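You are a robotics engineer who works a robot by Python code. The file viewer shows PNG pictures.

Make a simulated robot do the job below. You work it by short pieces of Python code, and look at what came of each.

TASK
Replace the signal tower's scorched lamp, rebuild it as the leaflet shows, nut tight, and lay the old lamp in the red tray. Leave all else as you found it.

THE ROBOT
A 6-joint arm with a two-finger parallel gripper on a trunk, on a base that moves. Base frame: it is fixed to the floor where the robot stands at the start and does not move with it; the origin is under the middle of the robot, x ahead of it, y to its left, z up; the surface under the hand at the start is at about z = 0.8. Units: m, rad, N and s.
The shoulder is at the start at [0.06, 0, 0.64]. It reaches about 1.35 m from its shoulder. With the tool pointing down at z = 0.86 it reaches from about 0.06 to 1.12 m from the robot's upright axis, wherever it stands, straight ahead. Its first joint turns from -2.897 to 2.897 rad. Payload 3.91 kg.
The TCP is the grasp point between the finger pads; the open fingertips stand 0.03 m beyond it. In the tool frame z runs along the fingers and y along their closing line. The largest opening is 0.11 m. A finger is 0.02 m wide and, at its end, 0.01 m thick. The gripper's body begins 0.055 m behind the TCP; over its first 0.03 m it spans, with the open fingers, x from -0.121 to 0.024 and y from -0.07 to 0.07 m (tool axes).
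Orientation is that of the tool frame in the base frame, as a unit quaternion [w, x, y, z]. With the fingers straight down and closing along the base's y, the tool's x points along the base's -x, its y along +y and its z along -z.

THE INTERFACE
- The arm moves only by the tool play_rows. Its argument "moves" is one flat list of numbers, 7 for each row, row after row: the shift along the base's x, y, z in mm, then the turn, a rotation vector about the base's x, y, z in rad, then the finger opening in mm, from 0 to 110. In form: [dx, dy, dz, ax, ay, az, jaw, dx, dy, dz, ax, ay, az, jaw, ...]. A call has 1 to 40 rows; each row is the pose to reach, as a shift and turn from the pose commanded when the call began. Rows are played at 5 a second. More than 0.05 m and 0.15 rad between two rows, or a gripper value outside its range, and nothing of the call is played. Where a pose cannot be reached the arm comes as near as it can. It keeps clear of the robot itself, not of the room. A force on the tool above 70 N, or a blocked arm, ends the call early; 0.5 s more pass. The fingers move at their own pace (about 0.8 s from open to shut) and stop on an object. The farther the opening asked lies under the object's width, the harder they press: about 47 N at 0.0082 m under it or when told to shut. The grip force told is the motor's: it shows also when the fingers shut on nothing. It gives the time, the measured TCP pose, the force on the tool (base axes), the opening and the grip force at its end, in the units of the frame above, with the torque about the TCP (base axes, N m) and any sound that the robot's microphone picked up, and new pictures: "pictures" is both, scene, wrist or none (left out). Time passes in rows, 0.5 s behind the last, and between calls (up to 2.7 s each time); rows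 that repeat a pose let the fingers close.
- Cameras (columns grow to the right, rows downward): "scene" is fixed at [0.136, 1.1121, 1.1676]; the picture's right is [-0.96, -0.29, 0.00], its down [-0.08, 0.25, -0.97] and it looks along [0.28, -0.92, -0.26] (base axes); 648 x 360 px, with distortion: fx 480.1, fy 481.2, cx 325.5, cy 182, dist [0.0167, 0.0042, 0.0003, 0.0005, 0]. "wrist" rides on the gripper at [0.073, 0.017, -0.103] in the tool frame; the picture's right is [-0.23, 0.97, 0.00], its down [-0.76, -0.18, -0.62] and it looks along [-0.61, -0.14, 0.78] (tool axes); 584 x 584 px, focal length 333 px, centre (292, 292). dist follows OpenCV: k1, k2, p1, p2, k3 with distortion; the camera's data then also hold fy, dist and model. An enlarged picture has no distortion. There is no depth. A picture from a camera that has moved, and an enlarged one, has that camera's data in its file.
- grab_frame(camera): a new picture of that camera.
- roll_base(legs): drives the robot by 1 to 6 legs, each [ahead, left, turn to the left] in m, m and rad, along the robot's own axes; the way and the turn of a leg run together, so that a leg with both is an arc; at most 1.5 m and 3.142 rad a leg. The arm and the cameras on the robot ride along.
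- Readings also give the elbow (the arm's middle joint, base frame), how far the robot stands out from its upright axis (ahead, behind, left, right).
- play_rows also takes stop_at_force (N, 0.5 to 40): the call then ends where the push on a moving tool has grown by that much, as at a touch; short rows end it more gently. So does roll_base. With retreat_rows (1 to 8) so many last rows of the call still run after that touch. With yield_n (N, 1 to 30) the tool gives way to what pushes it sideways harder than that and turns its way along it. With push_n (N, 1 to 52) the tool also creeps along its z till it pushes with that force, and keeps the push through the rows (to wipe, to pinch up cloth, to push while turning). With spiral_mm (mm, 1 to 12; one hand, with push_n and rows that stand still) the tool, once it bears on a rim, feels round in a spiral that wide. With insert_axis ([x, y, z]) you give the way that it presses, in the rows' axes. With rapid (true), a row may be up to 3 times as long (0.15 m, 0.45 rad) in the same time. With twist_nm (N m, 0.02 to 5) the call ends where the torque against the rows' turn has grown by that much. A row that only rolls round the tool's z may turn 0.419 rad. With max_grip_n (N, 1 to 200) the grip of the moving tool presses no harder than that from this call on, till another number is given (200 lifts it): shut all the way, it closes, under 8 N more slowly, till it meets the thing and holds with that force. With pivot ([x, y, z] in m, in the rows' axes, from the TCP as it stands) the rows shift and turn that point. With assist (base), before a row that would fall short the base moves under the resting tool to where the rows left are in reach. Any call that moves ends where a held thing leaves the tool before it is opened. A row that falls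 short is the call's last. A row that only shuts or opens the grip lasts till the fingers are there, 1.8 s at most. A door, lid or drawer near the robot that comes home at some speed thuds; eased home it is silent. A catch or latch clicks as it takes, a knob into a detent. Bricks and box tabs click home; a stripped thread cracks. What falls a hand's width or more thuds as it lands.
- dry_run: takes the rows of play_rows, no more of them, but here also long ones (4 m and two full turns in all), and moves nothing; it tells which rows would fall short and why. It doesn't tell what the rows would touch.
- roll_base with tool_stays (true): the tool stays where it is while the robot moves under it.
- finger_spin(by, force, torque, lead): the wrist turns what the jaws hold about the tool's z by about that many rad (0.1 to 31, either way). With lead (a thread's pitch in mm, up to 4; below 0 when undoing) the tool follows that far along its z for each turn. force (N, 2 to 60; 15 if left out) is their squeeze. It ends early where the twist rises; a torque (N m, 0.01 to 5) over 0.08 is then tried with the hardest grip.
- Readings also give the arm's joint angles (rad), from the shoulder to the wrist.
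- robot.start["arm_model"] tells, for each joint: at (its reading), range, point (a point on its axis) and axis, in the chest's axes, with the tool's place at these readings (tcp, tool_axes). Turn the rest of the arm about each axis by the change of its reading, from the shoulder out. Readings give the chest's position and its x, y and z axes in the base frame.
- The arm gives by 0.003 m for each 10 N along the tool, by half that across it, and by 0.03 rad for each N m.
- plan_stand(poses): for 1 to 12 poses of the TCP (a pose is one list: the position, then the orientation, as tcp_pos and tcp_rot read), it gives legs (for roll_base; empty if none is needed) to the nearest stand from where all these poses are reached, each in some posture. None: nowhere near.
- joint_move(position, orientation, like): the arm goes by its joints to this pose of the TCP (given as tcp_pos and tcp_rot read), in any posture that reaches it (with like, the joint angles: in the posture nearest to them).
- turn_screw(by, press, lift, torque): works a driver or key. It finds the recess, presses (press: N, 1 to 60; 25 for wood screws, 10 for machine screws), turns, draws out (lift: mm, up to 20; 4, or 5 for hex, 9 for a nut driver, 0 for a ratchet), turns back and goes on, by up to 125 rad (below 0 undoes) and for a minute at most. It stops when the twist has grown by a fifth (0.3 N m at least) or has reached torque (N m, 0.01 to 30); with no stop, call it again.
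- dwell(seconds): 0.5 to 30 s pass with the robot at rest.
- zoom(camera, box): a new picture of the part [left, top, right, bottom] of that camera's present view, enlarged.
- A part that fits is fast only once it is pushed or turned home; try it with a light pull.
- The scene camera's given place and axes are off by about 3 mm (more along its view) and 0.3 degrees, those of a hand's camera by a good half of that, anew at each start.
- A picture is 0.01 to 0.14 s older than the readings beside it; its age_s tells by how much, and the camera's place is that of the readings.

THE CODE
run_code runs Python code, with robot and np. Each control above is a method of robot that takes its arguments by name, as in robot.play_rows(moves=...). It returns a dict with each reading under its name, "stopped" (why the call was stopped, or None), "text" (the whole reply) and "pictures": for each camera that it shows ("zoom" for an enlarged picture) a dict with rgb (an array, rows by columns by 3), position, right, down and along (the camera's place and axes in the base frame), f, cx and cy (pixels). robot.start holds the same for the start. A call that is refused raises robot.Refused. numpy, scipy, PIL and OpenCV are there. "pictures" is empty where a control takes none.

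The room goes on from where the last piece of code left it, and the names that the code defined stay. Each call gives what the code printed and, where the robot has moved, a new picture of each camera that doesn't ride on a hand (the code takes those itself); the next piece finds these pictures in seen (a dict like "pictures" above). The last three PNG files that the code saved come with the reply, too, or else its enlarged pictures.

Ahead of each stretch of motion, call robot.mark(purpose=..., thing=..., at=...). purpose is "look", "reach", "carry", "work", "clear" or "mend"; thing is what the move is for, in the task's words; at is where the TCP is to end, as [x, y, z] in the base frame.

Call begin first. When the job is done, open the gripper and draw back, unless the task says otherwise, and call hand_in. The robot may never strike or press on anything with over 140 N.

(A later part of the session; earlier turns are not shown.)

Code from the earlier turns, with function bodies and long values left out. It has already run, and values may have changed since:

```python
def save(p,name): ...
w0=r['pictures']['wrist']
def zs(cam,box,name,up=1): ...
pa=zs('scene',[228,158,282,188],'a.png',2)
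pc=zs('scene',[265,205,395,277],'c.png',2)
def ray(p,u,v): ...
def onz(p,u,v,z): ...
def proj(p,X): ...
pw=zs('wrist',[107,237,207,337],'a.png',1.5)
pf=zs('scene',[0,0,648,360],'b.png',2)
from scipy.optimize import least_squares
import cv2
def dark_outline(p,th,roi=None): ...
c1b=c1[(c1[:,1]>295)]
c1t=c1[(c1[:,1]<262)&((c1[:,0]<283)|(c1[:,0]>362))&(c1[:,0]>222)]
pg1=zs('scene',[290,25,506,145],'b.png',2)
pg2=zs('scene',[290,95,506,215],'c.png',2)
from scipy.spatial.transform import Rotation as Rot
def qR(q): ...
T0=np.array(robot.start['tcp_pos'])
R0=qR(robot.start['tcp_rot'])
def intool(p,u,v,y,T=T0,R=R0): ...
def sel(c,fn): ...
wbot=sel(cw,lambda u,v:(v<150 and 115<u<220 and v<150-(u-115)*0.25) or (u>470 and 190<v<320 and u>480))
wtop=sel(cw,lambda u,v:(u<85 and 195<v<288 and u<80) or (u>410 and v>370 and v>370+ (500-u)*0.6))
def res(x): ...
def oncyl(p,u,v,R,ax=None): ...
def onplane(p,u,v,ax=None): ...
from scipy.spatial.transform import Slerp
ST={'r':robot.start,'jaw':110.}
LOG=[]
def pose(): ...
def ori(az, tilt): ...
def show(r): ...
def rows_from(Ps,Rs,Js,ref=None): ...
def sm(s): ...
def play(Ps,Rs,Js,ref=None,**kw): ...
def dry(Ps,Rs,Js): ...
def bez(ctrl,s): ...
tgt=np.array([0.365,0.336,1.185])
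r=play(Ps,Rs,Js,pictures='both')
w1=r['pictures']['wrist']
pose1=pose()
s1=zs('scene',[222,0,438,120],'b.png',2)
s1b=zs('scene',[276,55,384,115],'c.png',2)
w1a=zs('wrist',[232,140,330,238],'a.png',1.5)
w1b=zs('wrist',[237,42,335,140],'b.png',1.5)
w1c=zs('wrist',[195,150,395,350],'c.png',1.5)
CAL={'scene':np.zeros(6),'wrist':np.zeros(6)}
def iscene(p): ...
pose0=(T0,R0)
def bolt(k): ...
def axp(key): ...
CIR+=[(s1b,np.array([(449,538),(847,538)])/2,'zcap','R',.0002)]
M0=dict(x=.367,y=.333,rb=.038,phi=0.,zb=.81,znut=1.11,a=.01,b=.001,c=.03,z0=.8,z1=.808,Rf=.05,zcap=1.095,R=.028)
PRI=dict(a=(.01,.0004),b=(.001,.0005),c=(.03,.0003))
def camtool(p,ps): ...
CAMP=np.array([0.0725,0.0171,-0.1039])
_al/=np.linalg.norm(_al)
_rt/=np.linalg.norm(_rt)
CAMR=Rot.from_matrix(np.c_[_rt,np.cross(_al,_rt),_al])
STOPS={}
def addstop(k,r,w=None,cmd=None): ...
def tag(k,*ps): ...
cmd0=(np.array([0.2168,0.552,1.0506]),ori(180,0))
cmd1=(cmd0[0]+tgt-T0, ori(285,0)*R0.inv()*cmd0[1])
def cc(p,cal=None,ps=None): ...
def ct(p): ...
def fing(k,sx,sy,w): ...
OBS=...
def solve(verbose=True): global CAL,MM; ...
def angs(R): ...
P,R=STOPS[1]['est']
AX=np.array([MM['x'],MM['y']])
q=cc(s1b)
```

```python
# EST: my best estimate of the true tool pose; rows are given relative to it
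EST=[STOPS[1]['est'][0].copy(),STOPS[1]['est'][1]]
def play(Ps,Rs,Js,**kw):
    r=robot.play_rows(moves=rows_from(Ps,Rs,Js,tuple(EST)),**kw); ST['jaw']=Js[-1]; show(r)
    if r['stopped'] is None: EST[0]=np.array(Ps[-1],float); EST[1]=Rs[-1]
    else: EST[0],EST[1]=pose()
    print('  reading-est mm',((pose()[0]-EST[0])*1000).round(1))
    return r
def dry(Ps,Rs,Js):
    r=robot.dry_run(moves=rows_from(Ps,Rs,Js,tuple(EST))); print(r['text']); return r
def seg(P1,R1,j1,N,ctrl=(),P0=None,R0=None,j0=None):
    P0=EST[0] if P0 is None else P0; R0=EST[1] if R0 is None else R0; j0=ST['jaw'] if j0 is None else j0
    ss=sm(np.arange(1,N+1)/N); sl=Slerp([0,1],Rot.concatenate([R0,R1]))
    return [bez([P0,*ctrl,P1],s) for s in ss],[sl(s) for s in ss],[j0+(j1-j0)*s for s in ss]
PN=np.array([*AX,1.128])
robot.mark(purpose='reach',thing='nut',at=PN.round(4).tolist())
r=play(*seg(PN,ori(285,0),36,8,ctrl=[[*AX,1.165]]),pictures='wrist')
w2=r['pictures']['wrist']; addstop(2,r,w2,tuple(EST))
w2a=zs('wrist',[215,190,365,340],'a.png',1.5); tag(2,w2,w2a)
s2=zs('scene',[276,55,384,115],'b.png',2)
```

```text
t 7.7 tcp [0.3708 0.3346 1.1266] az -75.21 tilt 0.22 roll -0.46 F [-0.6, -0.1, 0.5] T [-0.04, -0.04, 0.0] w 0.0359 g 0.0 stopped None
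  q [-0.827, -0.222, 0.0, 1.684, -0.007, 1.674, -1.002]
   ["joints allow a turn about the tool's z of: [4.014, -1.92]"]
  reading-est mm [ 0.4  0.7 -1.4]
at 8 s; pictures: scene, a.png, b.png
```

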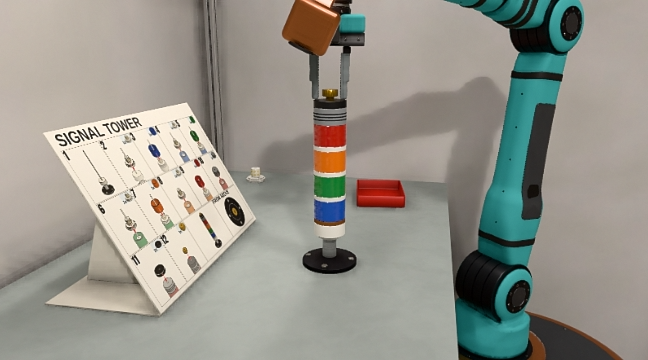

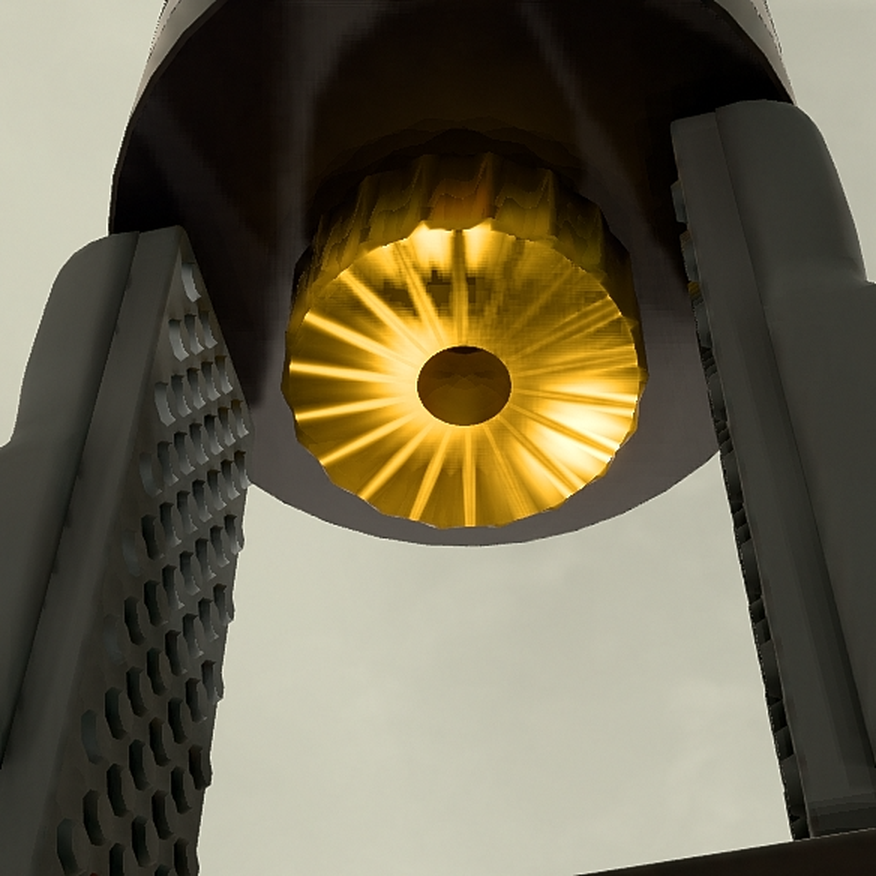

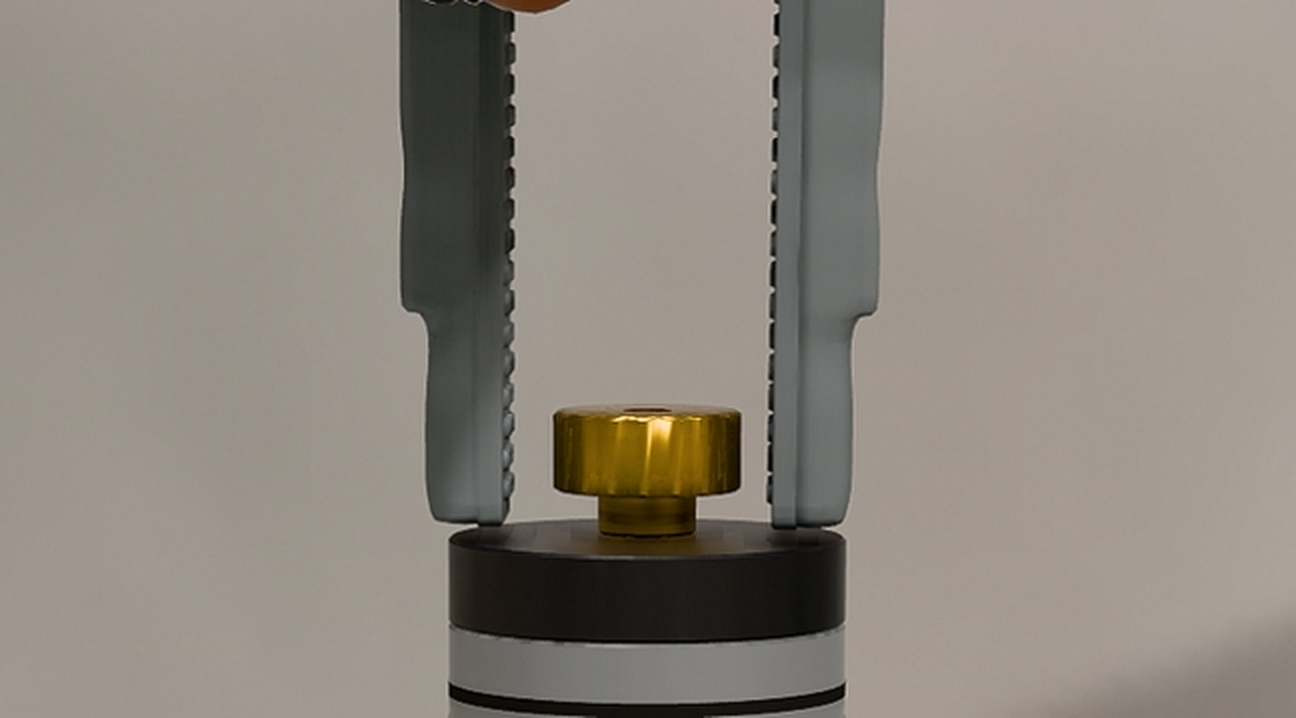

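```python
OBS+=[(w2a,464/1.5,385/1.5,axp('znut'),1.5),(w2a,185/1.5,226/1.5,fing(2,1,-1,.0359),2),(w2a,670/1.5,122/1.5,fing(2,1,1,.0359),2),(w2a,254/1.5,422/1.5,fing(2,-1,-1,.0359),3)]
OBS+=[(s2,505/2,527/2,fing(2,-1,-1,.0359),1),(s2,774/2,529/2,fing(2,-1,1,.0359),1)]
CIR+=[(w2a,np.array([(470,546),(330,524),(620,519),(109,200)])/1.5,'zcap','R',.0002)]
solve()
P,R=STOPS[2]['est']; print('nut in tool',R.inv().apply(np.array([MM['x'],MM['y'],MM['znut']])-P))
```

```text
{'scene': array([-0.0043, -0.0041, -0.0021,  0.0016, -0.0011, -0.0017]), 'wrist': array([ 0.0009, -0.0002,  0.001 , -0.002 ,  0.0018, -0.0032])}
{'x': (0.3701, 0.0004), 'y': (0.3339, 0.0004), 'rb': (0.0398, 0.0002), 'phi': (0.0754, 0.0035), 'zb': (0.8134, 0.0011), 'znut': (1.1128, 0.0005), 'a': (0.0096, 0.0001), 'b': (0.0006, 0.0001), 'c': (0.03, 0.0003), 'z0': (0.8014, 0.0011), 'z1': (0.809, 0.0011), 'Rf': (0.0496, 0.0002), 'zcap': (1.0952, 0.0006), 'R': (0.0278, 0.0001)}
[ 0.4 -0.1 -0.1 -0.3 -0.1  0.6  0.4  0.3  0.2  0.5 -0.4 -0.4 -0.3 -0.3
  0.4  0.1  0.1 -0.   0.4  0.1  0.3 -0.7  0.1  0.2  0.3  0.4 -0.1 -0.5
 -0.2 -0.7 -0.3  0.3 -1.5 -0.1  0.7 -0.3 -0.7 -0.5 -0.1  0.4 -0.3 -0.7
 -0.1 -0.4  0.5  1.8 -0.3 -0.3 -0.2  0.2]
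0 [0.2174 0.5523 1.0503] [-1.7993e+02 -3.0000e-02 -7.0000e-02] [array([-0.1,  0.7, -0.8]), array([ 1.3, -0.2,  0.2]), array([-0.6, -0.3,  0.3])]
1 [0.3636 0.3348 1.1858] [-7.516e+01  2.000e-02  3.600e-01] [array([ 0.6,  0.5, -0.1]), array([-0.5, -0.1, -0.1]), array([0.9, 0.2, 0.3])]
2 [0.3709 0.3343 1.1275] [-75.11   0.16  -0.35] [array([-0.1,  0.3, -0.9]), array([ 0. , -0.3,  0.3]), array([-0.6, -0.4,  0.5])]
nut in tool [0.0002132  0.00095455 0.01474893]
at 8 s; pictures: none, as the robot has not moved
```

```python
AX=np.array([MM['x'],MM['y']]); EST[0],EST[1]=STOPS[2]['est'][0].copy(),ori(285,0)
r=play(*seg(np.array([*AX,1.128]),ori(285,0),29,3))
robot.mark(purpose='work',thing='nut',at=[*AX.round(4).tolist(),1.129])
r=show(robot.finger_spin(by=-6.3,force=20,torque=1.0,lead=-1.0))
s3=zs('scene',[276,55,384,115],'b.png',2)
w3a=zs('wrist',[215,190,365,340],'a.png',1.5)
```

```text
t 9.3 tcp [0.3694 0.3324 1.129 ] az -75.21 tilt 0.27 roll -0.21 F [0.5, -0.3, 0.3] T [0.0, 0.02, -0.01] w 0.0289 g 0.0 stopped None
  q [-0.827, -0.223, 0.0, 1.684, -0.007, 1.679, -1.004]
   ["joints allow a turn about the tool's z of: [4.014, -1.92]"]
  reading-est mm [-0.7 -1.5  1. ]
t 49.7 tcp [0.37   0.3339 1.1291] az -72.69 tilt -0.25 roll 0.04 F [0.7, 0.1, -0.8] T [0.0, -0.01, -0.02] w 0.0395 g 0.0 stopped None
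  q [-0.824, -0.222, 0.0, 1.681, 0.005, 1.679, -1.051]
   ['mean force: [-0.31, -0.49, 0.07]', 'fingers rolled: -6.301', 'strokes: 6']
at 50 s; pictures: scene, b.png, a.png
```

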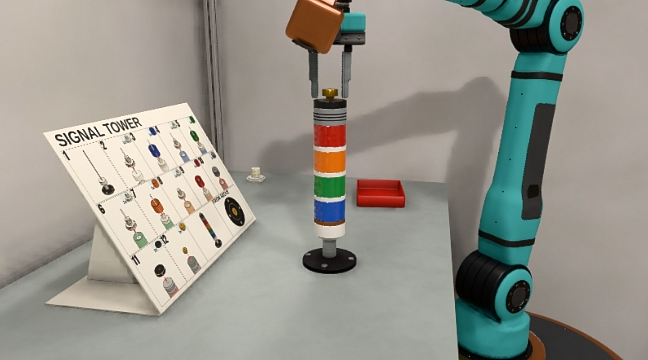

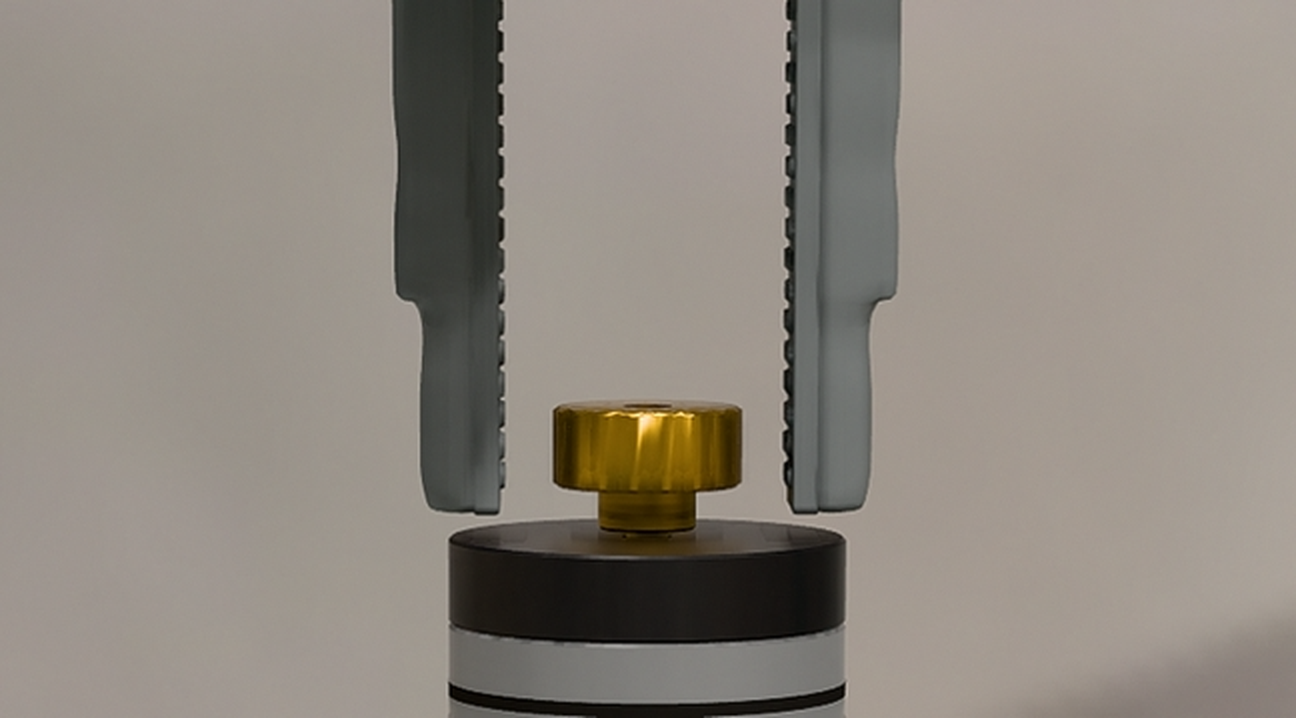

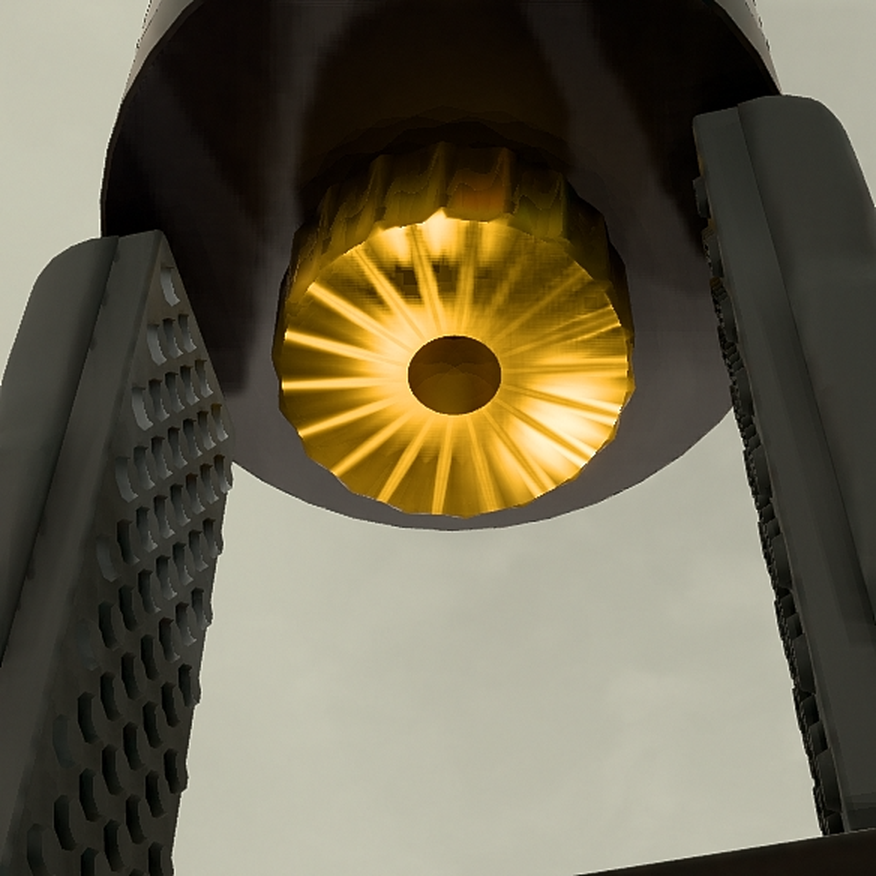

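```python
def edge_v(p,u0,u1,v0,v1,ch=2):
    g=p['rgb'][v0:v1,u0:u1,ch].astype(float).mean(1); d=np.abs(np.diff(g)); i=d.argmax(); w=d[max(i-2,0):i+3]; return v0+1+(w*np.arange(max(i-2,0),i+3)[:len(w)]).sum()/w.sum()
def nutz(p): return onplane(cc(p),285,edge_v(p,281,292,205+8,256) if True else 0)[1]
print([edge_v(p,281,292,225,256) for p in (s2,s3)],[nutz(p) for p in (s2,s3)])
r=show(robot.finger_spin(by=-20,force=15,lead=-0.9))
s4=zs('scene',[276,55,384,115],'b.png',2); print(nutz(s4))
```

```text
[np.float64(247.1787330316742), np.float64(245.02194543297745)] [np.float64(1.1012050316247788), np.float64(1.1017998701466443)]
t 119.7 tcp [0.3691 0.3351 1.1332] az 18.64 tilt -0.68 roll -0.11 F [0.2, -0.1, -0.8] T [-0.01, -0.02, 0.0] w 0.0396 g 0.1 stopped None
  q [-0.822, -0.216, 0.0, 1.67, 0.007, 1.696, -2.642]
   ['mean force: [0.03, -0.59, -0.18]', 'fingers rolled: -17.279', 'strokes: 7']
1.1046549906313345
at 120 s; pictures: scene, b.png
```

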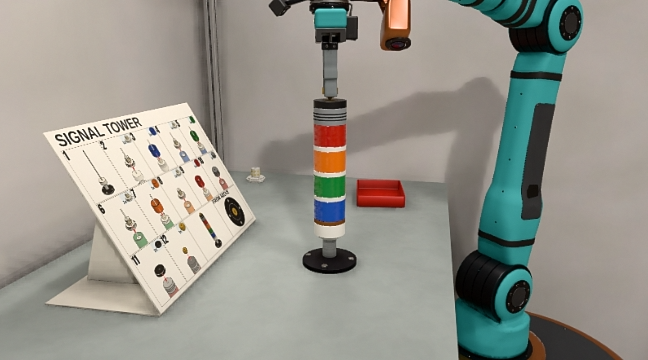

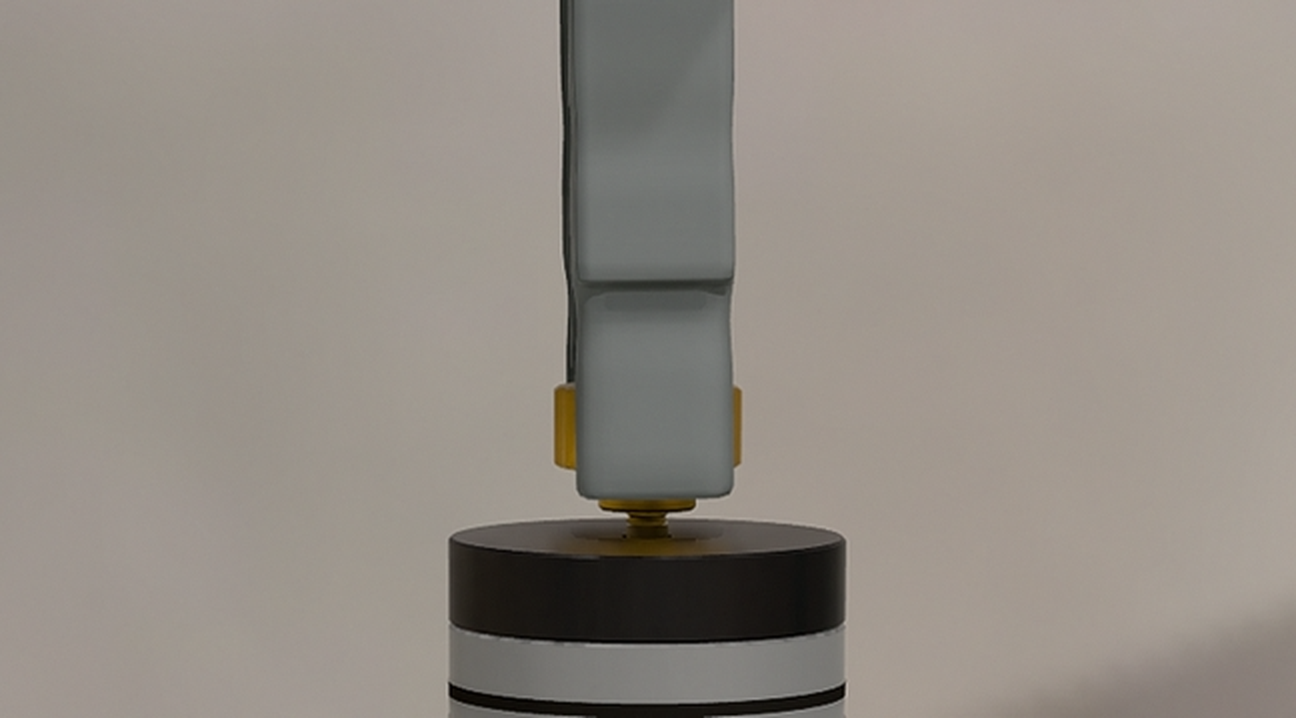

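```python
g4=zs('scene',[250,0,430,100],'a.png',2); r4=r
w4=robot.grab_frame(camera='wrist')['pictures']['wrist']; addstop(4,r,w4); tag(4,w4); save(w4,'c.png')
r=robot.finger_spin(by=-20,force=15,lead=-1.0); show(r)
s5=zs('scene',[276,55,384,115],'b.png',2); print(nutz(s5))
```

```text
t 148.7 tcp [0.3696 0.3346 1.1389] az 18.76 tilt -0.70 roll 0.00 F [0.1, 0.2, -0.6] T [0.01, 0.0, 0.02] w 0.0253 g 12.6 stopped it has come off its thread and is still held
  q [-0.822, -0.213, 0.0, 1.656, 0.005, 1.709, -2.644]
   ['fingers rolled: -6.283', 'strokes: 3', 'stopped: it has come off its thread and is still held']
1.1076651378412012
at 149 s; pictures: scene, a.png, c.png, b.png
```

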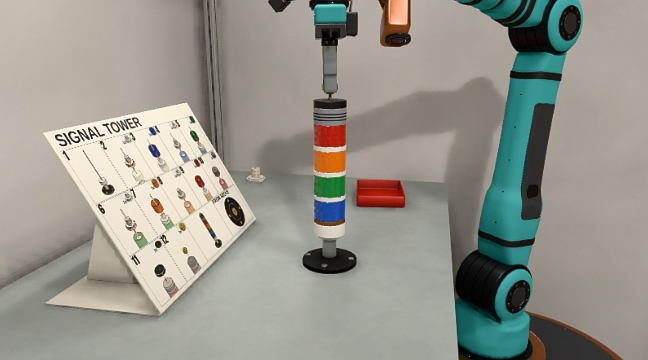

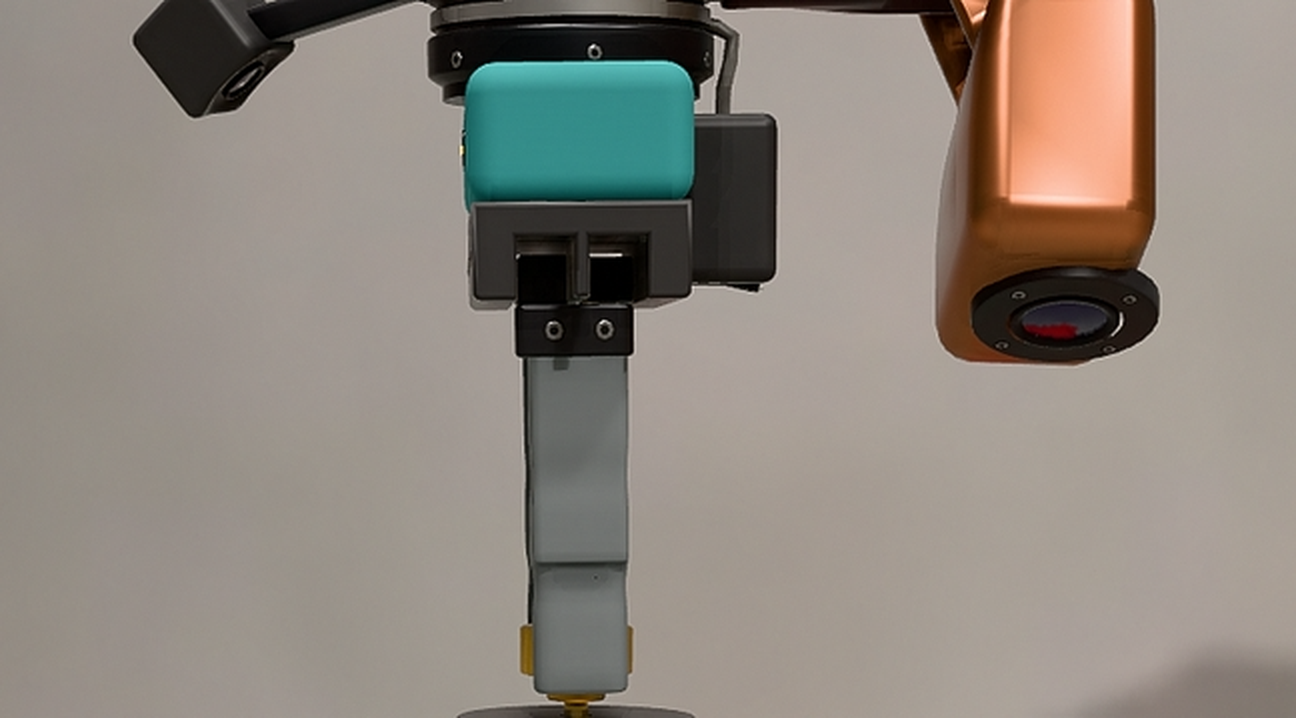

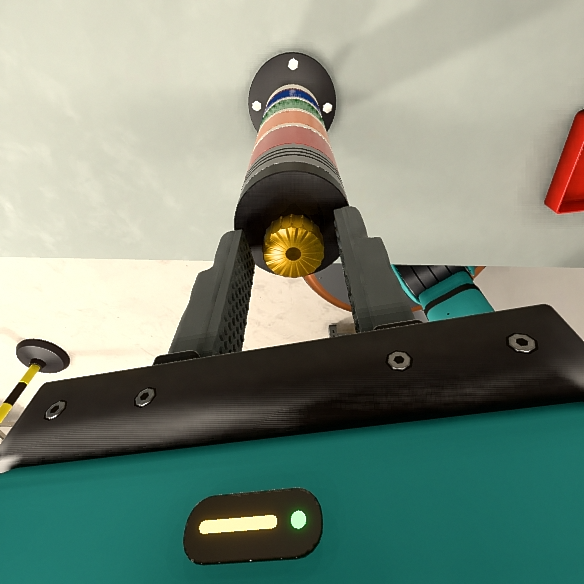

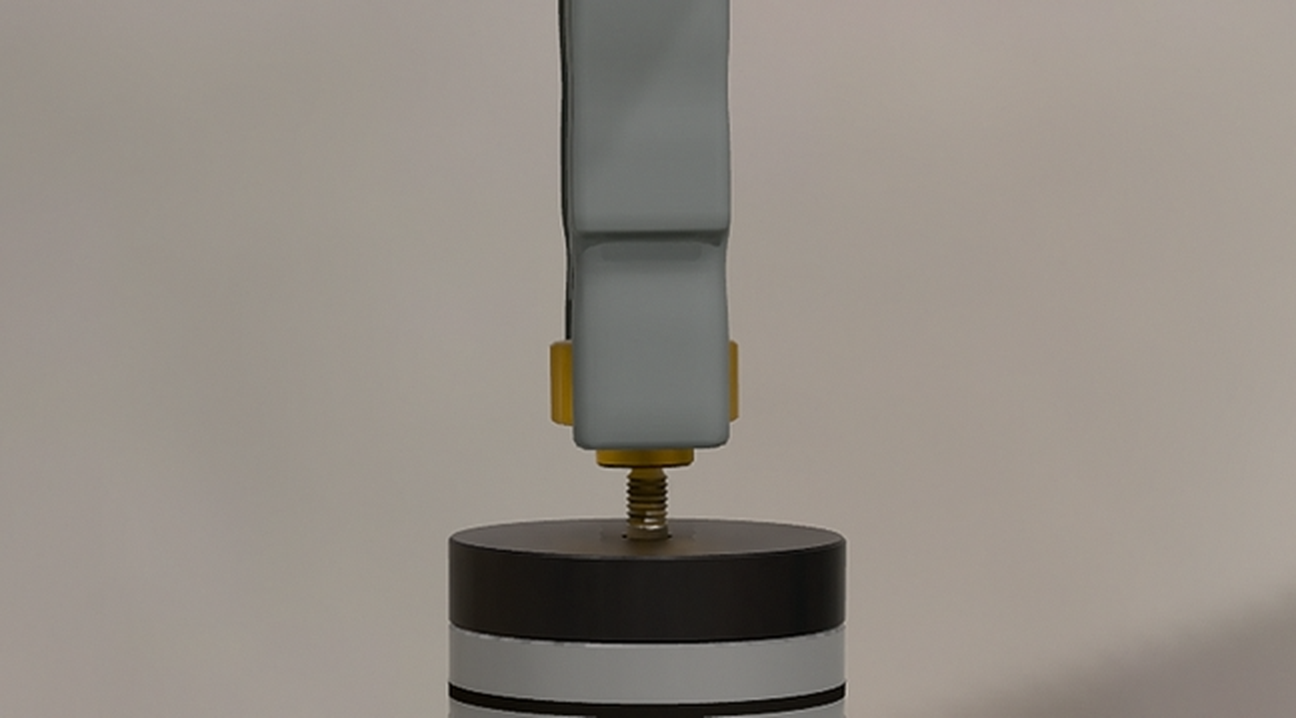

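```python
P4,R4=np.array([0.3694,0.3345,1.1331]),ori(18.64,-0.68)
q=cc(g4)
print('finger',[intool(q,u/2,v/2,-0.03,P4,R4).round(4) for u,v in ((534,692),(628,692))])
for y in (-0.07,-0.04,-0.01,0.0):
    print(y,[intool(q,u/2,v/2,y,P4,R4).round(4) for u,v in ((960,361),(1075,365),(1100,357),(1150,330),(1160,300),(1156,215))])
print('cam',[intool(q,u/2,v/2,0.02,P4,R4).round(4) for u,v in ((190,116),(133,42),(240,108),(293,45))])
print('rail',[intool(q,u/2,v/2,0.0,P4,R4).round(4) for u,v in ((470,305),(461,150),(428,75))])
q0=cc(pg1); print('view0',[intool(q0,u/2,v/2,y,*STOPS[0]['est']).round(4) for y in (0,-0.01) for u,v in ((108,560),(125,572),(262,572))])
q1=cc(s1); print('view1',[ (lambda o,d:(o+d*(x-o[0])/d[0]).round(4))(STOPS[1]['est'][1].inv().apply(q1['position']-STOPS[1]['est'][0]),STOPS[1]['est'][1].inv().apply(ray(q1,u/2,v/2))) for x in (-0.105,) for u,v in ((625,73),(580,68),(435,5),(670,10))])
# table things with calibrated camera
ZT=0.8005
qa=cc(pa); print('spare',onz(qa,666/2,590/2,ZT),onz(qa,441/2,533/2,ZT),onz(qa,892/2,522/2,ZT))
tr=zs('scene',[330,165,438,225],'a.png',2); qf=cc(pf)
for nm,(u,v) in dict(bl=(322,626),br=(512,436),edge1=(917,715),edge2=(894,363),far1=(460,340)).items(): print(nm,onz(qf,u/2,v/2,ZT).round(3))
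```

```text
finger [array([ 0.0116, -0.03  ,  0.0293]), array([-0.0095, -0.03  ,  0.0296])]
-0.07 [array([-0.0767, -0.07  , -0.041 ]), array([-0.1007, -0.07  , -0.0399]), array([-0.1059, -0.07  , -0.0415]), array([-0.1161, -0.07  , -0.0468]), array([-0.118 , -0.07  , -0.0527]), array([-0.1166, -0.07  , -0.0695])]
-0.04 [array([-0.081, -0.04 , -0.041]), array([-0.106 , -0.04  , -0.0399]), array([-0.1114, -0.04  , -0.0416]), array([-0.1221, -0.04  , -0.0471]), array([-0.124 , -0.04  , -0.0533]), array([-0.1225, -0.04  , -0.0708])]
-0.01 [array([-0.0854, -0.01  , -0.0411]), array([-0.1114, -0.01  , -0.04  ]), array([-0.117 , -0.01  , -0.0416]), array([-0.128 , -0.01  , -0.0474]), array([-0.1301, -0.01  , -0.0538]), array([-0.1285, -0.01  , -0.072 ])]
0.0 [array([-0.0869,  0.    , -0.0411]), array([-0.1131,  0.    , -0.04  ]), array([-0.1188,  0.    , -0.0417]), array([-0.13  ,  0.    , -0.0475]), array([-0.1321,  0.    , -0.054 ]), array([-0.1305,  0.    , -0.0724])]
cam [array([ 0.0871,  0.02  , -0.0967]), array([ 0.0994,  0.02  , -0.1127]), array([ 0.0757,  0.02  , -0.0984]), array([ 0.0633,  0.02  , -0.1118])]
rail [array([ 0.0243,  0.    , -0.0545]), array([ 0.0257,  0.    , -0.0877]), array([ 0.0328,  0.    , -0.1035])]
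view0 [array([-0.1167,  0.    , -0.0428]), array([-0.1131,  0.    , -0.0404]), array([-0.0837,  0.    , -0.0417]), array([-0.1202, -0.01  , -0.0413]), array([-0.1164, -0.01  , -0.039 ]), array([-0.0866, -0.01  , -0.0402])]
view1 [array([-0.105 , -0.0086, -0.04  ]), array([-0.105 , -0.0191, -0.0412]), array([-0.105 , -0.0525, -0.0552]), array([-0.105 ,  0.0018, -0.0536])]
spare [ 0.73738774 -0.13751747  0.8005    ] [ 0.7760219  -0.15419602  0.8005    ] [ 0.72417655 -0.1759934   0.8005    ]
bl [0.557 0.578 0.8  ]
br [0.602 0.152 0.8  ]
edge1 [0.134 0.56  0.8  ]
edge2 [ 0.198 -0.314  0.8  ]
far1 [ 0.883 -0.252  0.8  ]
at 149 s; pictures: a.png
```

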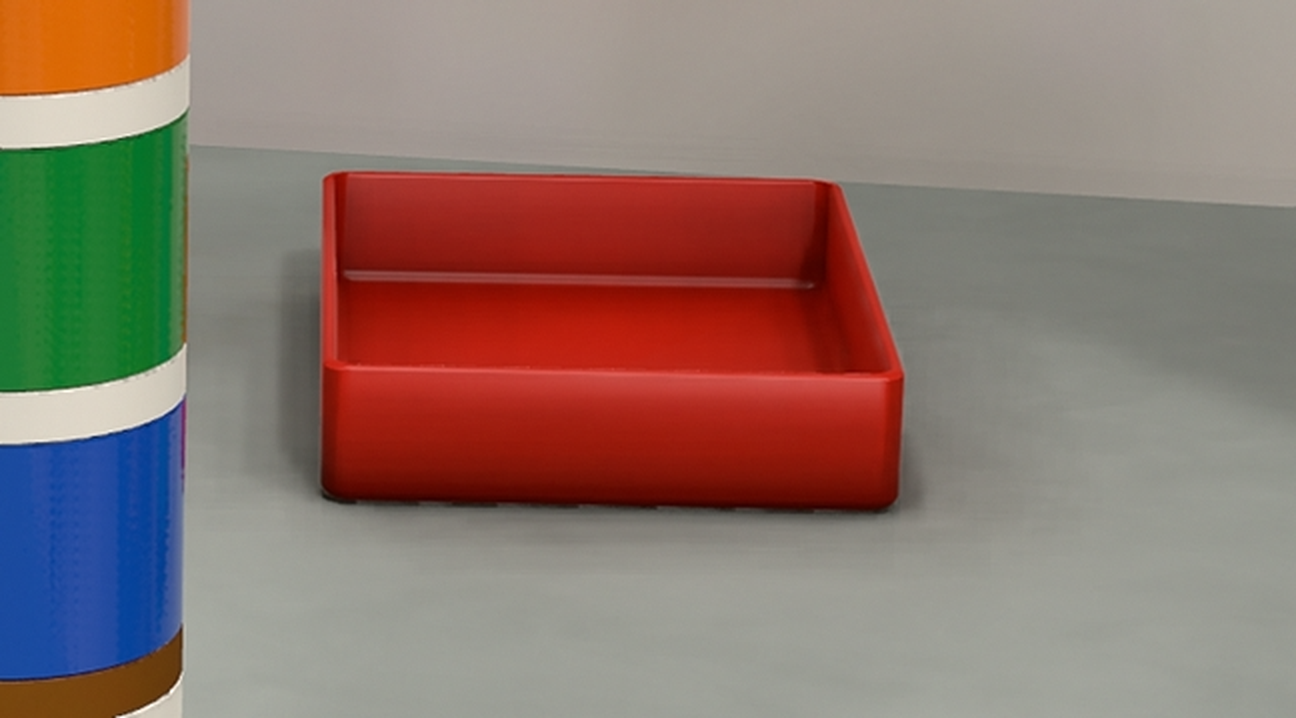

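```python
AM=robot.start['arm_model']; CH=np.array([0.061,0.0003,0.6394]); CHR=np.array([[1,0,-.0015],[0,1,-.0013],[.0015,.0013,1]]).T
JI=[0,1,3,4,5,6]
def fk(q):
    R=np.eye(3); t=np.zeros(3); pts=[]
    for i in JI:
        a=np.array(AM['axis'][i]); a/=np.linalg.norm(a); p=np.array(AM['point'][i])
        pts.append((CH+CHR@(R@p+t),CHR@R@a))
        Ri=Rot.from_rotvec(a*(q[i]-AM['at'][i])).as_matrix(); t=t+R@(p-Ri@p); R=R@Ri
    return CH+CHR@(R@np.array(AM['tcp'])+t),Rot.from_matrix(CHR@R@np.array(AM['tool_axes']).T),pts
def ik(P,R,q0):
    q=np.array(q0,float)
    for _ in range(60):
        p,r_,pts=fk(q); e=np.r_[P-p,(R*r_.inv()).as_rotvec()]
        if np.linalg.norm(e)<1e-5: break
        J=np.array([np.r_[np.cross(a,p-o),a] for o,a in pts]).T
        d=np.linalg.solve(J.T@J+1e-6*np.eye(6),J.T@e); q[JI]+=d*min(1,.3/np.abs(d).max())
    return q
for L in LOG+[robot.start]:
    p,r_,_=fk(L['joint angles']); print(((p-L['tcp_pos'])*1000).round(1),angs(r_),angs(qR(L['tcp_rot'])))
def box(x,y,z,n=5): return np.array([(a,b,c) for a in np.linspace(*x,n) for b in np.linspace(*y,2*n+1) for c in np.linspace(*z,n)])
HB={'rail':box((-.0245,.0245),(-.06,.06),(-.105,-.0545)),'side':box((-.045,-.024),(-.03,.03),(-.095,-.056)),
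    'orange':np.vstack([box((-.116,-.082),(-.03,.005),(-.10,-.0405)),box((-.122,-.076),(-.08,.03),(-.14,-.05))]),
    'cam':np.array([(x,y,z) for (x,z) in ((.087,-.0967),(.0994,-.1127),(.0757,-.0984),(.0633,-.1118),(.078,-.128),(.093,-.105),(.05,-.118)) for y in np.linspace(0.002,.036,5)]),
    'neck':np.array([(.042*np.cos(a),.042*np.sin(a),z) for a in np.arange(0,6.28,.4) for z in (-.11,-.14,-.17)])}
OBST={'tower':[AX,0.028,0.8,1.107]}
def dcyl(X,o):
    dr=np.hypot(*(X[:,:2]-o[0]).T)-o[1]; dz=np.maximum(X[:,2]-o[3],o[2]-X[:,2])
    return np.where((dr<0)&(dz<0),np.maximum(dr,dz),np.hypot(np.maximum(dr,0),np.maximum(dz,0)))
_a,_b=np.array([.557,.578,.8]),np.array([.602,.152,.8]); _u=np.array([.17,.018,.245])
LEAF=np.array([_a+(_b-_a)*s+_u*t for s in np.linspace(0,1,25) for t in np.linspace(0,1,18)])
from scipy.spatial import cKDTree; LT=cKDTree(LEAF)
def check(Ps,Rs,Js,held=None,q0=None):
    q=ST['r']['joint angles'] if q0 is None else q0; best={}; qs=[]
    for i,(P,R,j) in enumerate(zip(Ps,Rs,Js)):
        q=ik(np.array(P),R,q); qs.append(q); _,_,pts=fk(q)
        parts={k:(P+R.apply(v),0) for k,v in HB.items()}
        j=max(j,held[0]*2000) if held else j
        parts['fing']=(P+R.apply(np.array([(x,s*(j/2000+y),z) for x in (-.01,0,.01) for s in (-1,1) for y in (0,.012) for z in np.linspace(-.05,.03,9)])),0)
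        parts['fore']=(np.array([pts[2][0]+(pts[4][0]-pts[2][0])*s for s in np.linspace(0,1,25)]),.07)
        for k,(X,rad) in parts.items():
            ds={'table':X[:,2].min()-ZT-rad,'leaf':LT.query(X)[0].min()-rad}
            for n,o in OBST.items(): ds[n]=dcyl(X,o).min()-rad
            for n,d in ds.items():
                if d<best.get((k,n),(9,))[0]: best[(k,n)]=(d,i)
    print('near:',[(k,round(d*1000),i) for k,(d,i) in sorted(best.items(),key=lambda kv:kv[1][0]) if d<.05]); qs=np.array(qs)
    print('q range',qs.min(0).round(2)[JI],qs.max(0).round(2)[JI],'max step',np.abs(np.diff(qs,axis=0)).max().round(2) if len(qs)>1 else 0, 'row mm',(np.linalg.norm(np.diff(np.vstack([EST[0],Ps]),axis=0),axis=1).max()*1000).round(1))
    return qs[-1]
def gpose(G,az,th,zG):
    R=ori(az,th); return np.array(G,float)-R.apply([0,0,zG]),R
OBST['tower']=[AX,0.003,0.8,1.107]; OBST['foot']=[AX,0.05,0.8,0.815]; OBST['head']=[AX,0.028,0.85,0.882]
for nm,G,az,th,zG in (('G1',[*AX,1.0],18,41,.026),('lamp1',[*AX,.909],18,40,.024),('park1',[.42,.5,.831],18,41,.026),('park2',[.48,.19,.831],18,41,.026),('tray',[.355,-.09,.831],-60,40,.024),('spare',[.748,-.165,.828],-45,40,.024)):
    P,R=gpose(G,az,th,zG); print(nm); check([P],[R],[70])
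```

```text
[-2.7 -2.4  0.8] [-75.18   0.08   0.37] [-7.521e+01  3.000e-02  4.100e-01]
[-1.8 -2.2  2.4] [-75.25   0.13  -0.49] [-75.21   0.22  -0.46]
[-1.4 -1.1  0.4] [-75.13   0.26  -0.29] [-75.21   0.27  -0.21]
[-2.3 -1.3  1.5] [-7.254e+01 -3.800e-01 -4.000e-02] [-7.269e+01 -2.500e-01  4.000e-02]
[-0.6 -2.4  0.6] [18.53 -0.61 -0.15] [18.64 -0.68 -0.11]
[-0.7 -2.1  1. ] [18.63 -0.66  0.  ] [18.76 -0.7   0.  ]
[-1.3 -3.2  0.8] [-1.8e+02 -0.0e+00  6.0e-02] [-1.7989e+02  0.0000e+00 -1.1000e-01]
G1
near: [(('rail', 'tower'), 31, 0), (('fing', 'tower'), 32, 0), (('cam', 'tower'), 42, 0)]
q range [-1.05 -0.45  2.14 -0.57  0.96 -2.19] [-1.05 -0.45  2.14 -0.57  0.96 -2.19] max step 0 row mm 109.7
lamp1
near: [(('cam', 'tower'), 8, 0), (('fing', 'head'), 18, 0), (('rail', 'tower'), 29, 0), (('fing', 'tower'), 32, 0)]
q range [-1.04 -0.42  2.29 -0.62  0.82 -2.09] [-1.04 -0.42  2.29 -0.62  0.82 -2.09] max step 0 row mm 201.2
park1
near: [(('orange', 'table'), 5, 0), (('fing', 'table'), 21, 0)]
q range [-1.13 -0.07  2.16 -0.83  0.7  -1.77] [-1.13 -0.07  2.16 -0.83  0.7  -1.77] max step 0 row mm 322.4
park2
near: [(('orange', 'table'), 5, 0), (('fing', 'table'), 21, 0)]
q range [-0.48 -0.43  2.44 -0.27  0.43 -2.77] [-0.48 -0.43  2.44 -0.27  0.43 -2.77] max step 0 row mm 328.6
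tray
near: [(('orange', 'table'), 5, 0), (('fing', 'table'), 19, 0)]
q range [-0.17 -0.62  2.54 -0.75  1.08 -1.6 ] [-0.17 -0.62  2.54 -0.75  1.08 -1.6 ] max step 0 row mm 496.7
spare
near: [(('orange', 'table'), 2, 0), (('fing', 'table'), 16, 0)]
q range [ 0.1   0.07  2.01 -0.76  0.63 -1.93] [ 0.1   0.07  2.01 -0.76  0.63 -1.93] max step 0 row mm 672.4
at 149 s; pictures: none, as the robot has not moved
```

```python
FKOFF=np.array([.0015,.0021,-.0011])
def best_pose(r=None):
    r=ST['r'] if r is None else r; p,R,_=fk(r['joint angles'])
    return .75*(p+FKOFF)+.25*np.array(r['tcp_pos']), Rot.concatenate([R,R,qR(r['tcp_rot'])]).mean()
def play(Ps,Rs,Js,**kw):
    r=robot.play_rows(moves=rows_from(Ps,Rs,Js,tuple(EST)),**kw); ST['jaw']=Js[-1]; show(r)
    if r['stopped'] is None: EST[0]=np.array(Ps[-1],float); EST[1]=Rs[-1]
    else: EST[0],EST[1]=best_pose()
    b=best_pose(); print('  best',b[0].round(4),angs(b[1]),'best-est mm',((b[0]-EST[0])*1000).round(1))
    return r
EST[0],EST[1]=best_pose(); print(EST[0]); PNUT_OFF=(EST[0].copy(),EST[1])
w5a=zs('wrist',[215,190,365,340],'a.png',1.5)
OBST={'tower':[AX,0.028,0.8,1.095],'rod':[AX,0.003,0.8,1.107]}
NP=np.array([0.26,0.18]); ST['jaw']=0
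a=EST[0]
Ps,Rs,Js=seg([*NP,0.845],ori(18.7,0),0,20,ctrl=[a+[0,0,.05],a+[-.02,-.03,.07],[*NP,1.2],[*NP,1.05]])
check(Ps,Rs,Js,held=(.013,)); print(np.round(Ps[:7],3))
robot.mark(purpose='carry',thing='nut',at=[0.26,0.18,0.833])
r=play(Ps,Rs,Js,max_grip_n=15)
r=play(*seg([*NP,0.829],ori(18.7,0),0,6),stop_at_force=2)
n1=zs('scene',[380,210,488,270],'b.png',2)
```

```text
[0.3701751  0.33460518 1.13886122]
near: [(('fing', 'rod'), 10, 0), (('fing', 'table'), 14, 19), (('fing', 'tower'), 16, 0)]
q range [-0.82 -0.56  1.6  -0.    1.26 -2.73] [-0.74 -0.21  2.42  0.01  1.8  -2.64] max step 0.09 row mm 45.5
[[0.37  0.335 1.141]
 [0.37  0.334 1.146]
 [0.369 0.333 1.153]
 [0.368 0.331 1.162]
 [0.364 0.326 1.17 ]
 [0.358 0.317 1.178]
 [0.349 0.304 1.183]]
t 153.7 tcp [0.2597 0.1802 0.845 ] az 18.76 tilt -0.21 roll -0.15 F [-0.1, 0.5, -0.6] T [-0.01, 0.0, -0.01] w 0.0253 g 12.4 stopped None
  q [-0.731, -0.543, 0.0, 2.421, 0.003, 1.267, -2.737]
   ["joints allow a turn about the tool's z of: [5.585, -0.175]"]
  best [0.2606 0.1804 0.8443] [18.69 -0.23 -0.12] best-est mm [ 0.6  0.4 -0.7]
t 155.3 tcp [0.2608 0.1793 0.8326] az 18.76 tilt -0.21 roll -0.15 F [-1.1, 0.5, -0.4] T [0.01, -0.02, 0.0] w 0.0253 g 12.8 stopped stopped in row 6: the force on the tool changed by as much as was asked; the commanded pose now lies on the row's line, as far along as the tool got
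  q [-0.73, -0.536, 0.0, 2.438, 0.003, 1.243, -2.738]
   ["joints allow a turn about the tool's z of: [5.76, -0.175]", "stopped in row 6: the force on the tool changed by as much as was asked; the commanded pose now lies on the row's line, as far along as the tool got"]
  best [0.2614 0.1804 0.8329] [18.68 -0.23 -0.12] best-est mm [0. 0. 0.]
at 155 s; pictures: scene, a.png, b.png
```

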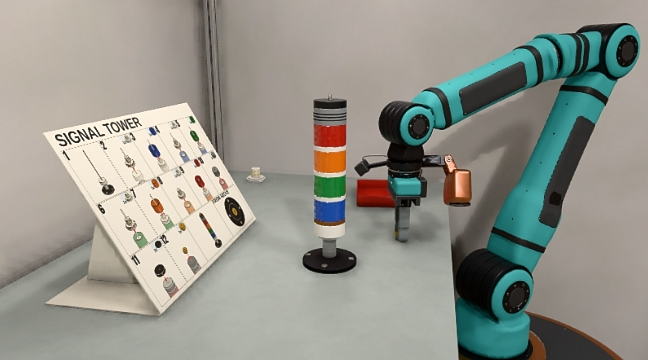

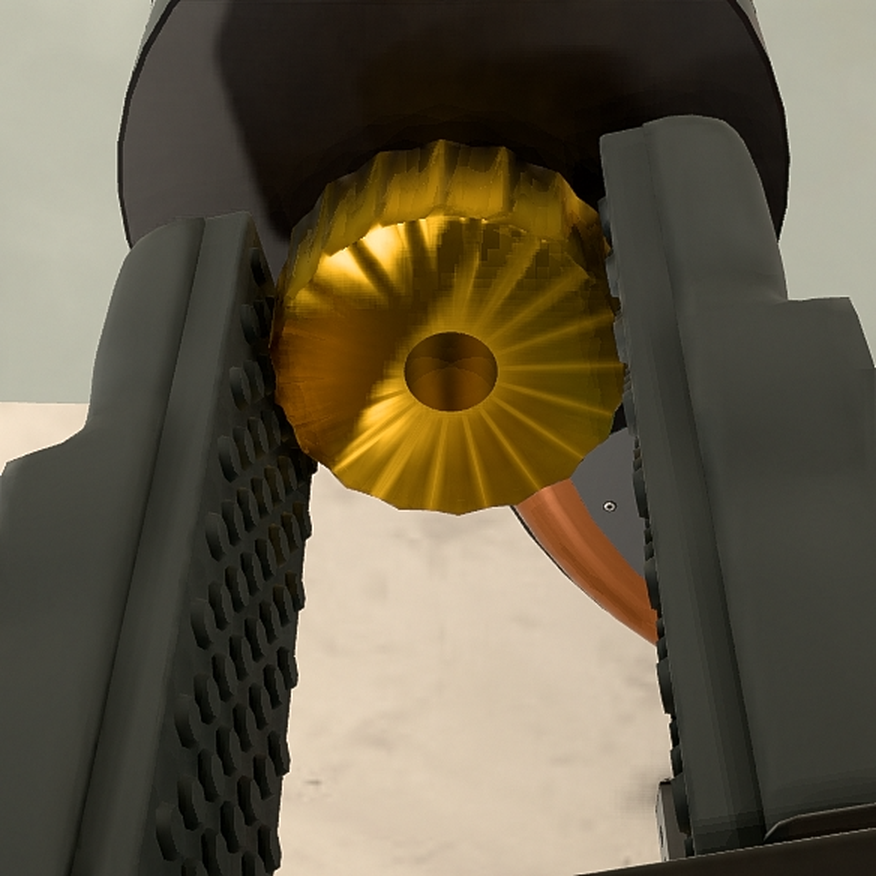

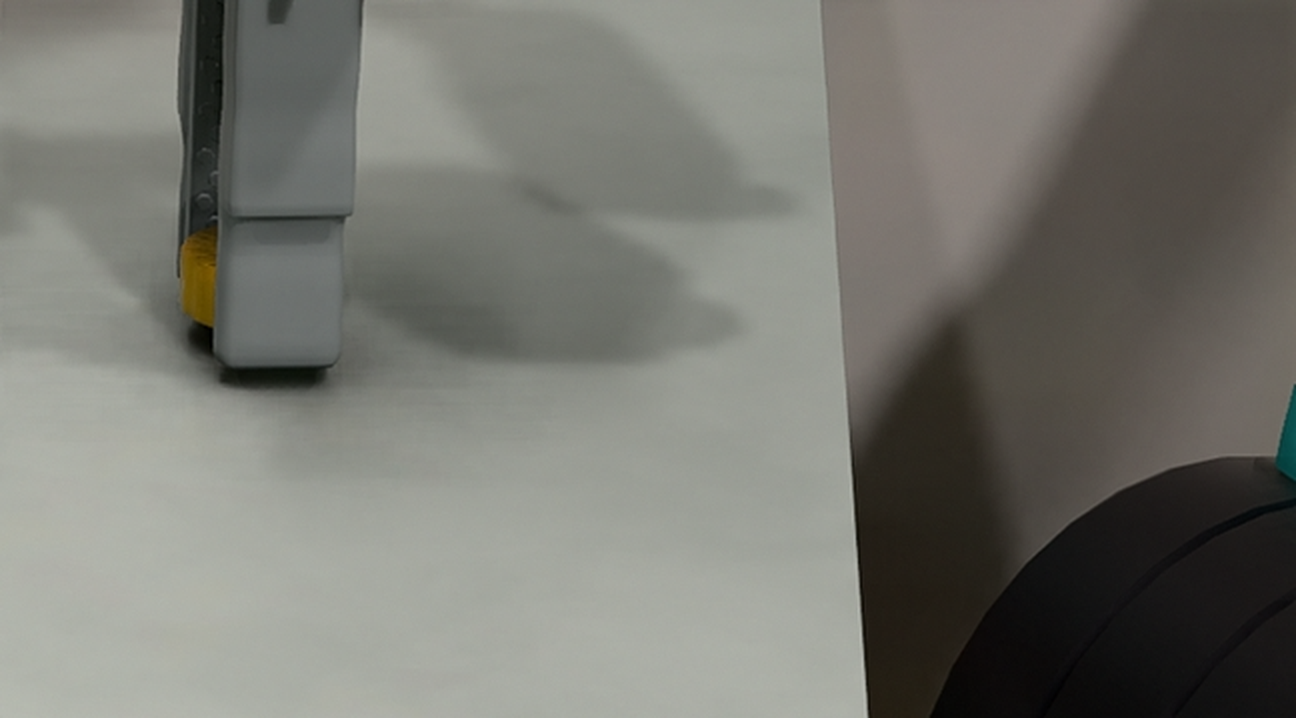

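```python
PNUT=(EST[0].copy(),EST[1])
t0=zs('scene',[303,85,357,115],'a.png',2)
RT=0.0278
def profile(p,ax=None,R=RT,off=0.0):
    q=cc(p); ax=AX if ax is None else ax; n=q['position'][:2]-ax; n/=np.linalg.norm(n)
    z=np.arange(0.80,1.25,0.0001); X=np.c_[np.tile(ax+n*np.sqrt(R*R-off*off)+off*np.array([-n[1],n[0]]),(len(z),1)),z]; uv=proj(q,X)
    ok=(uv[:,1]>2)&(uv[:,1]<p['rgb'].shape[0]-2); z,uv=z[ok],uv[ok]
    im=cv2.blur(p['rgb'].astype(np.float32),(9,1))
    c=cv2.remap(im,(uv[:,0:1]-.5).astype(np.float32),(uv[:,1:2]-.5).astype(np.float32),cv2.INTER_LINEAR)[:,0]
    d=np.linalg.norm(c[6:]-c[:-6],axis=1); from scipy.signal import find_peaks
    return z[3:-3][find_peaks(d,height=25,distance=15)[0]].round(4)
tA=zs('scene',[276,92,384,152],'b.png',1); tB=zs('scene',[276,140,384,200],'b.png',1); tC=zs('scene',[276,190,384,250],'b.png',1)
for p in (tA,tB,tC): print(profile(p,off=.01))
```

```text
[1.0199 1.0561 1.0636 1.0655 1.0685 1.0704 1.0734 1.0753 1.0835 1.0948
 1.1001]
[0.9326 0.9686 0.9761 1.0123 1.0199]
[0.8592 0.8812 0.8892 0.925  0.9325]
at 155 s; pictures: a.png, b.png
```

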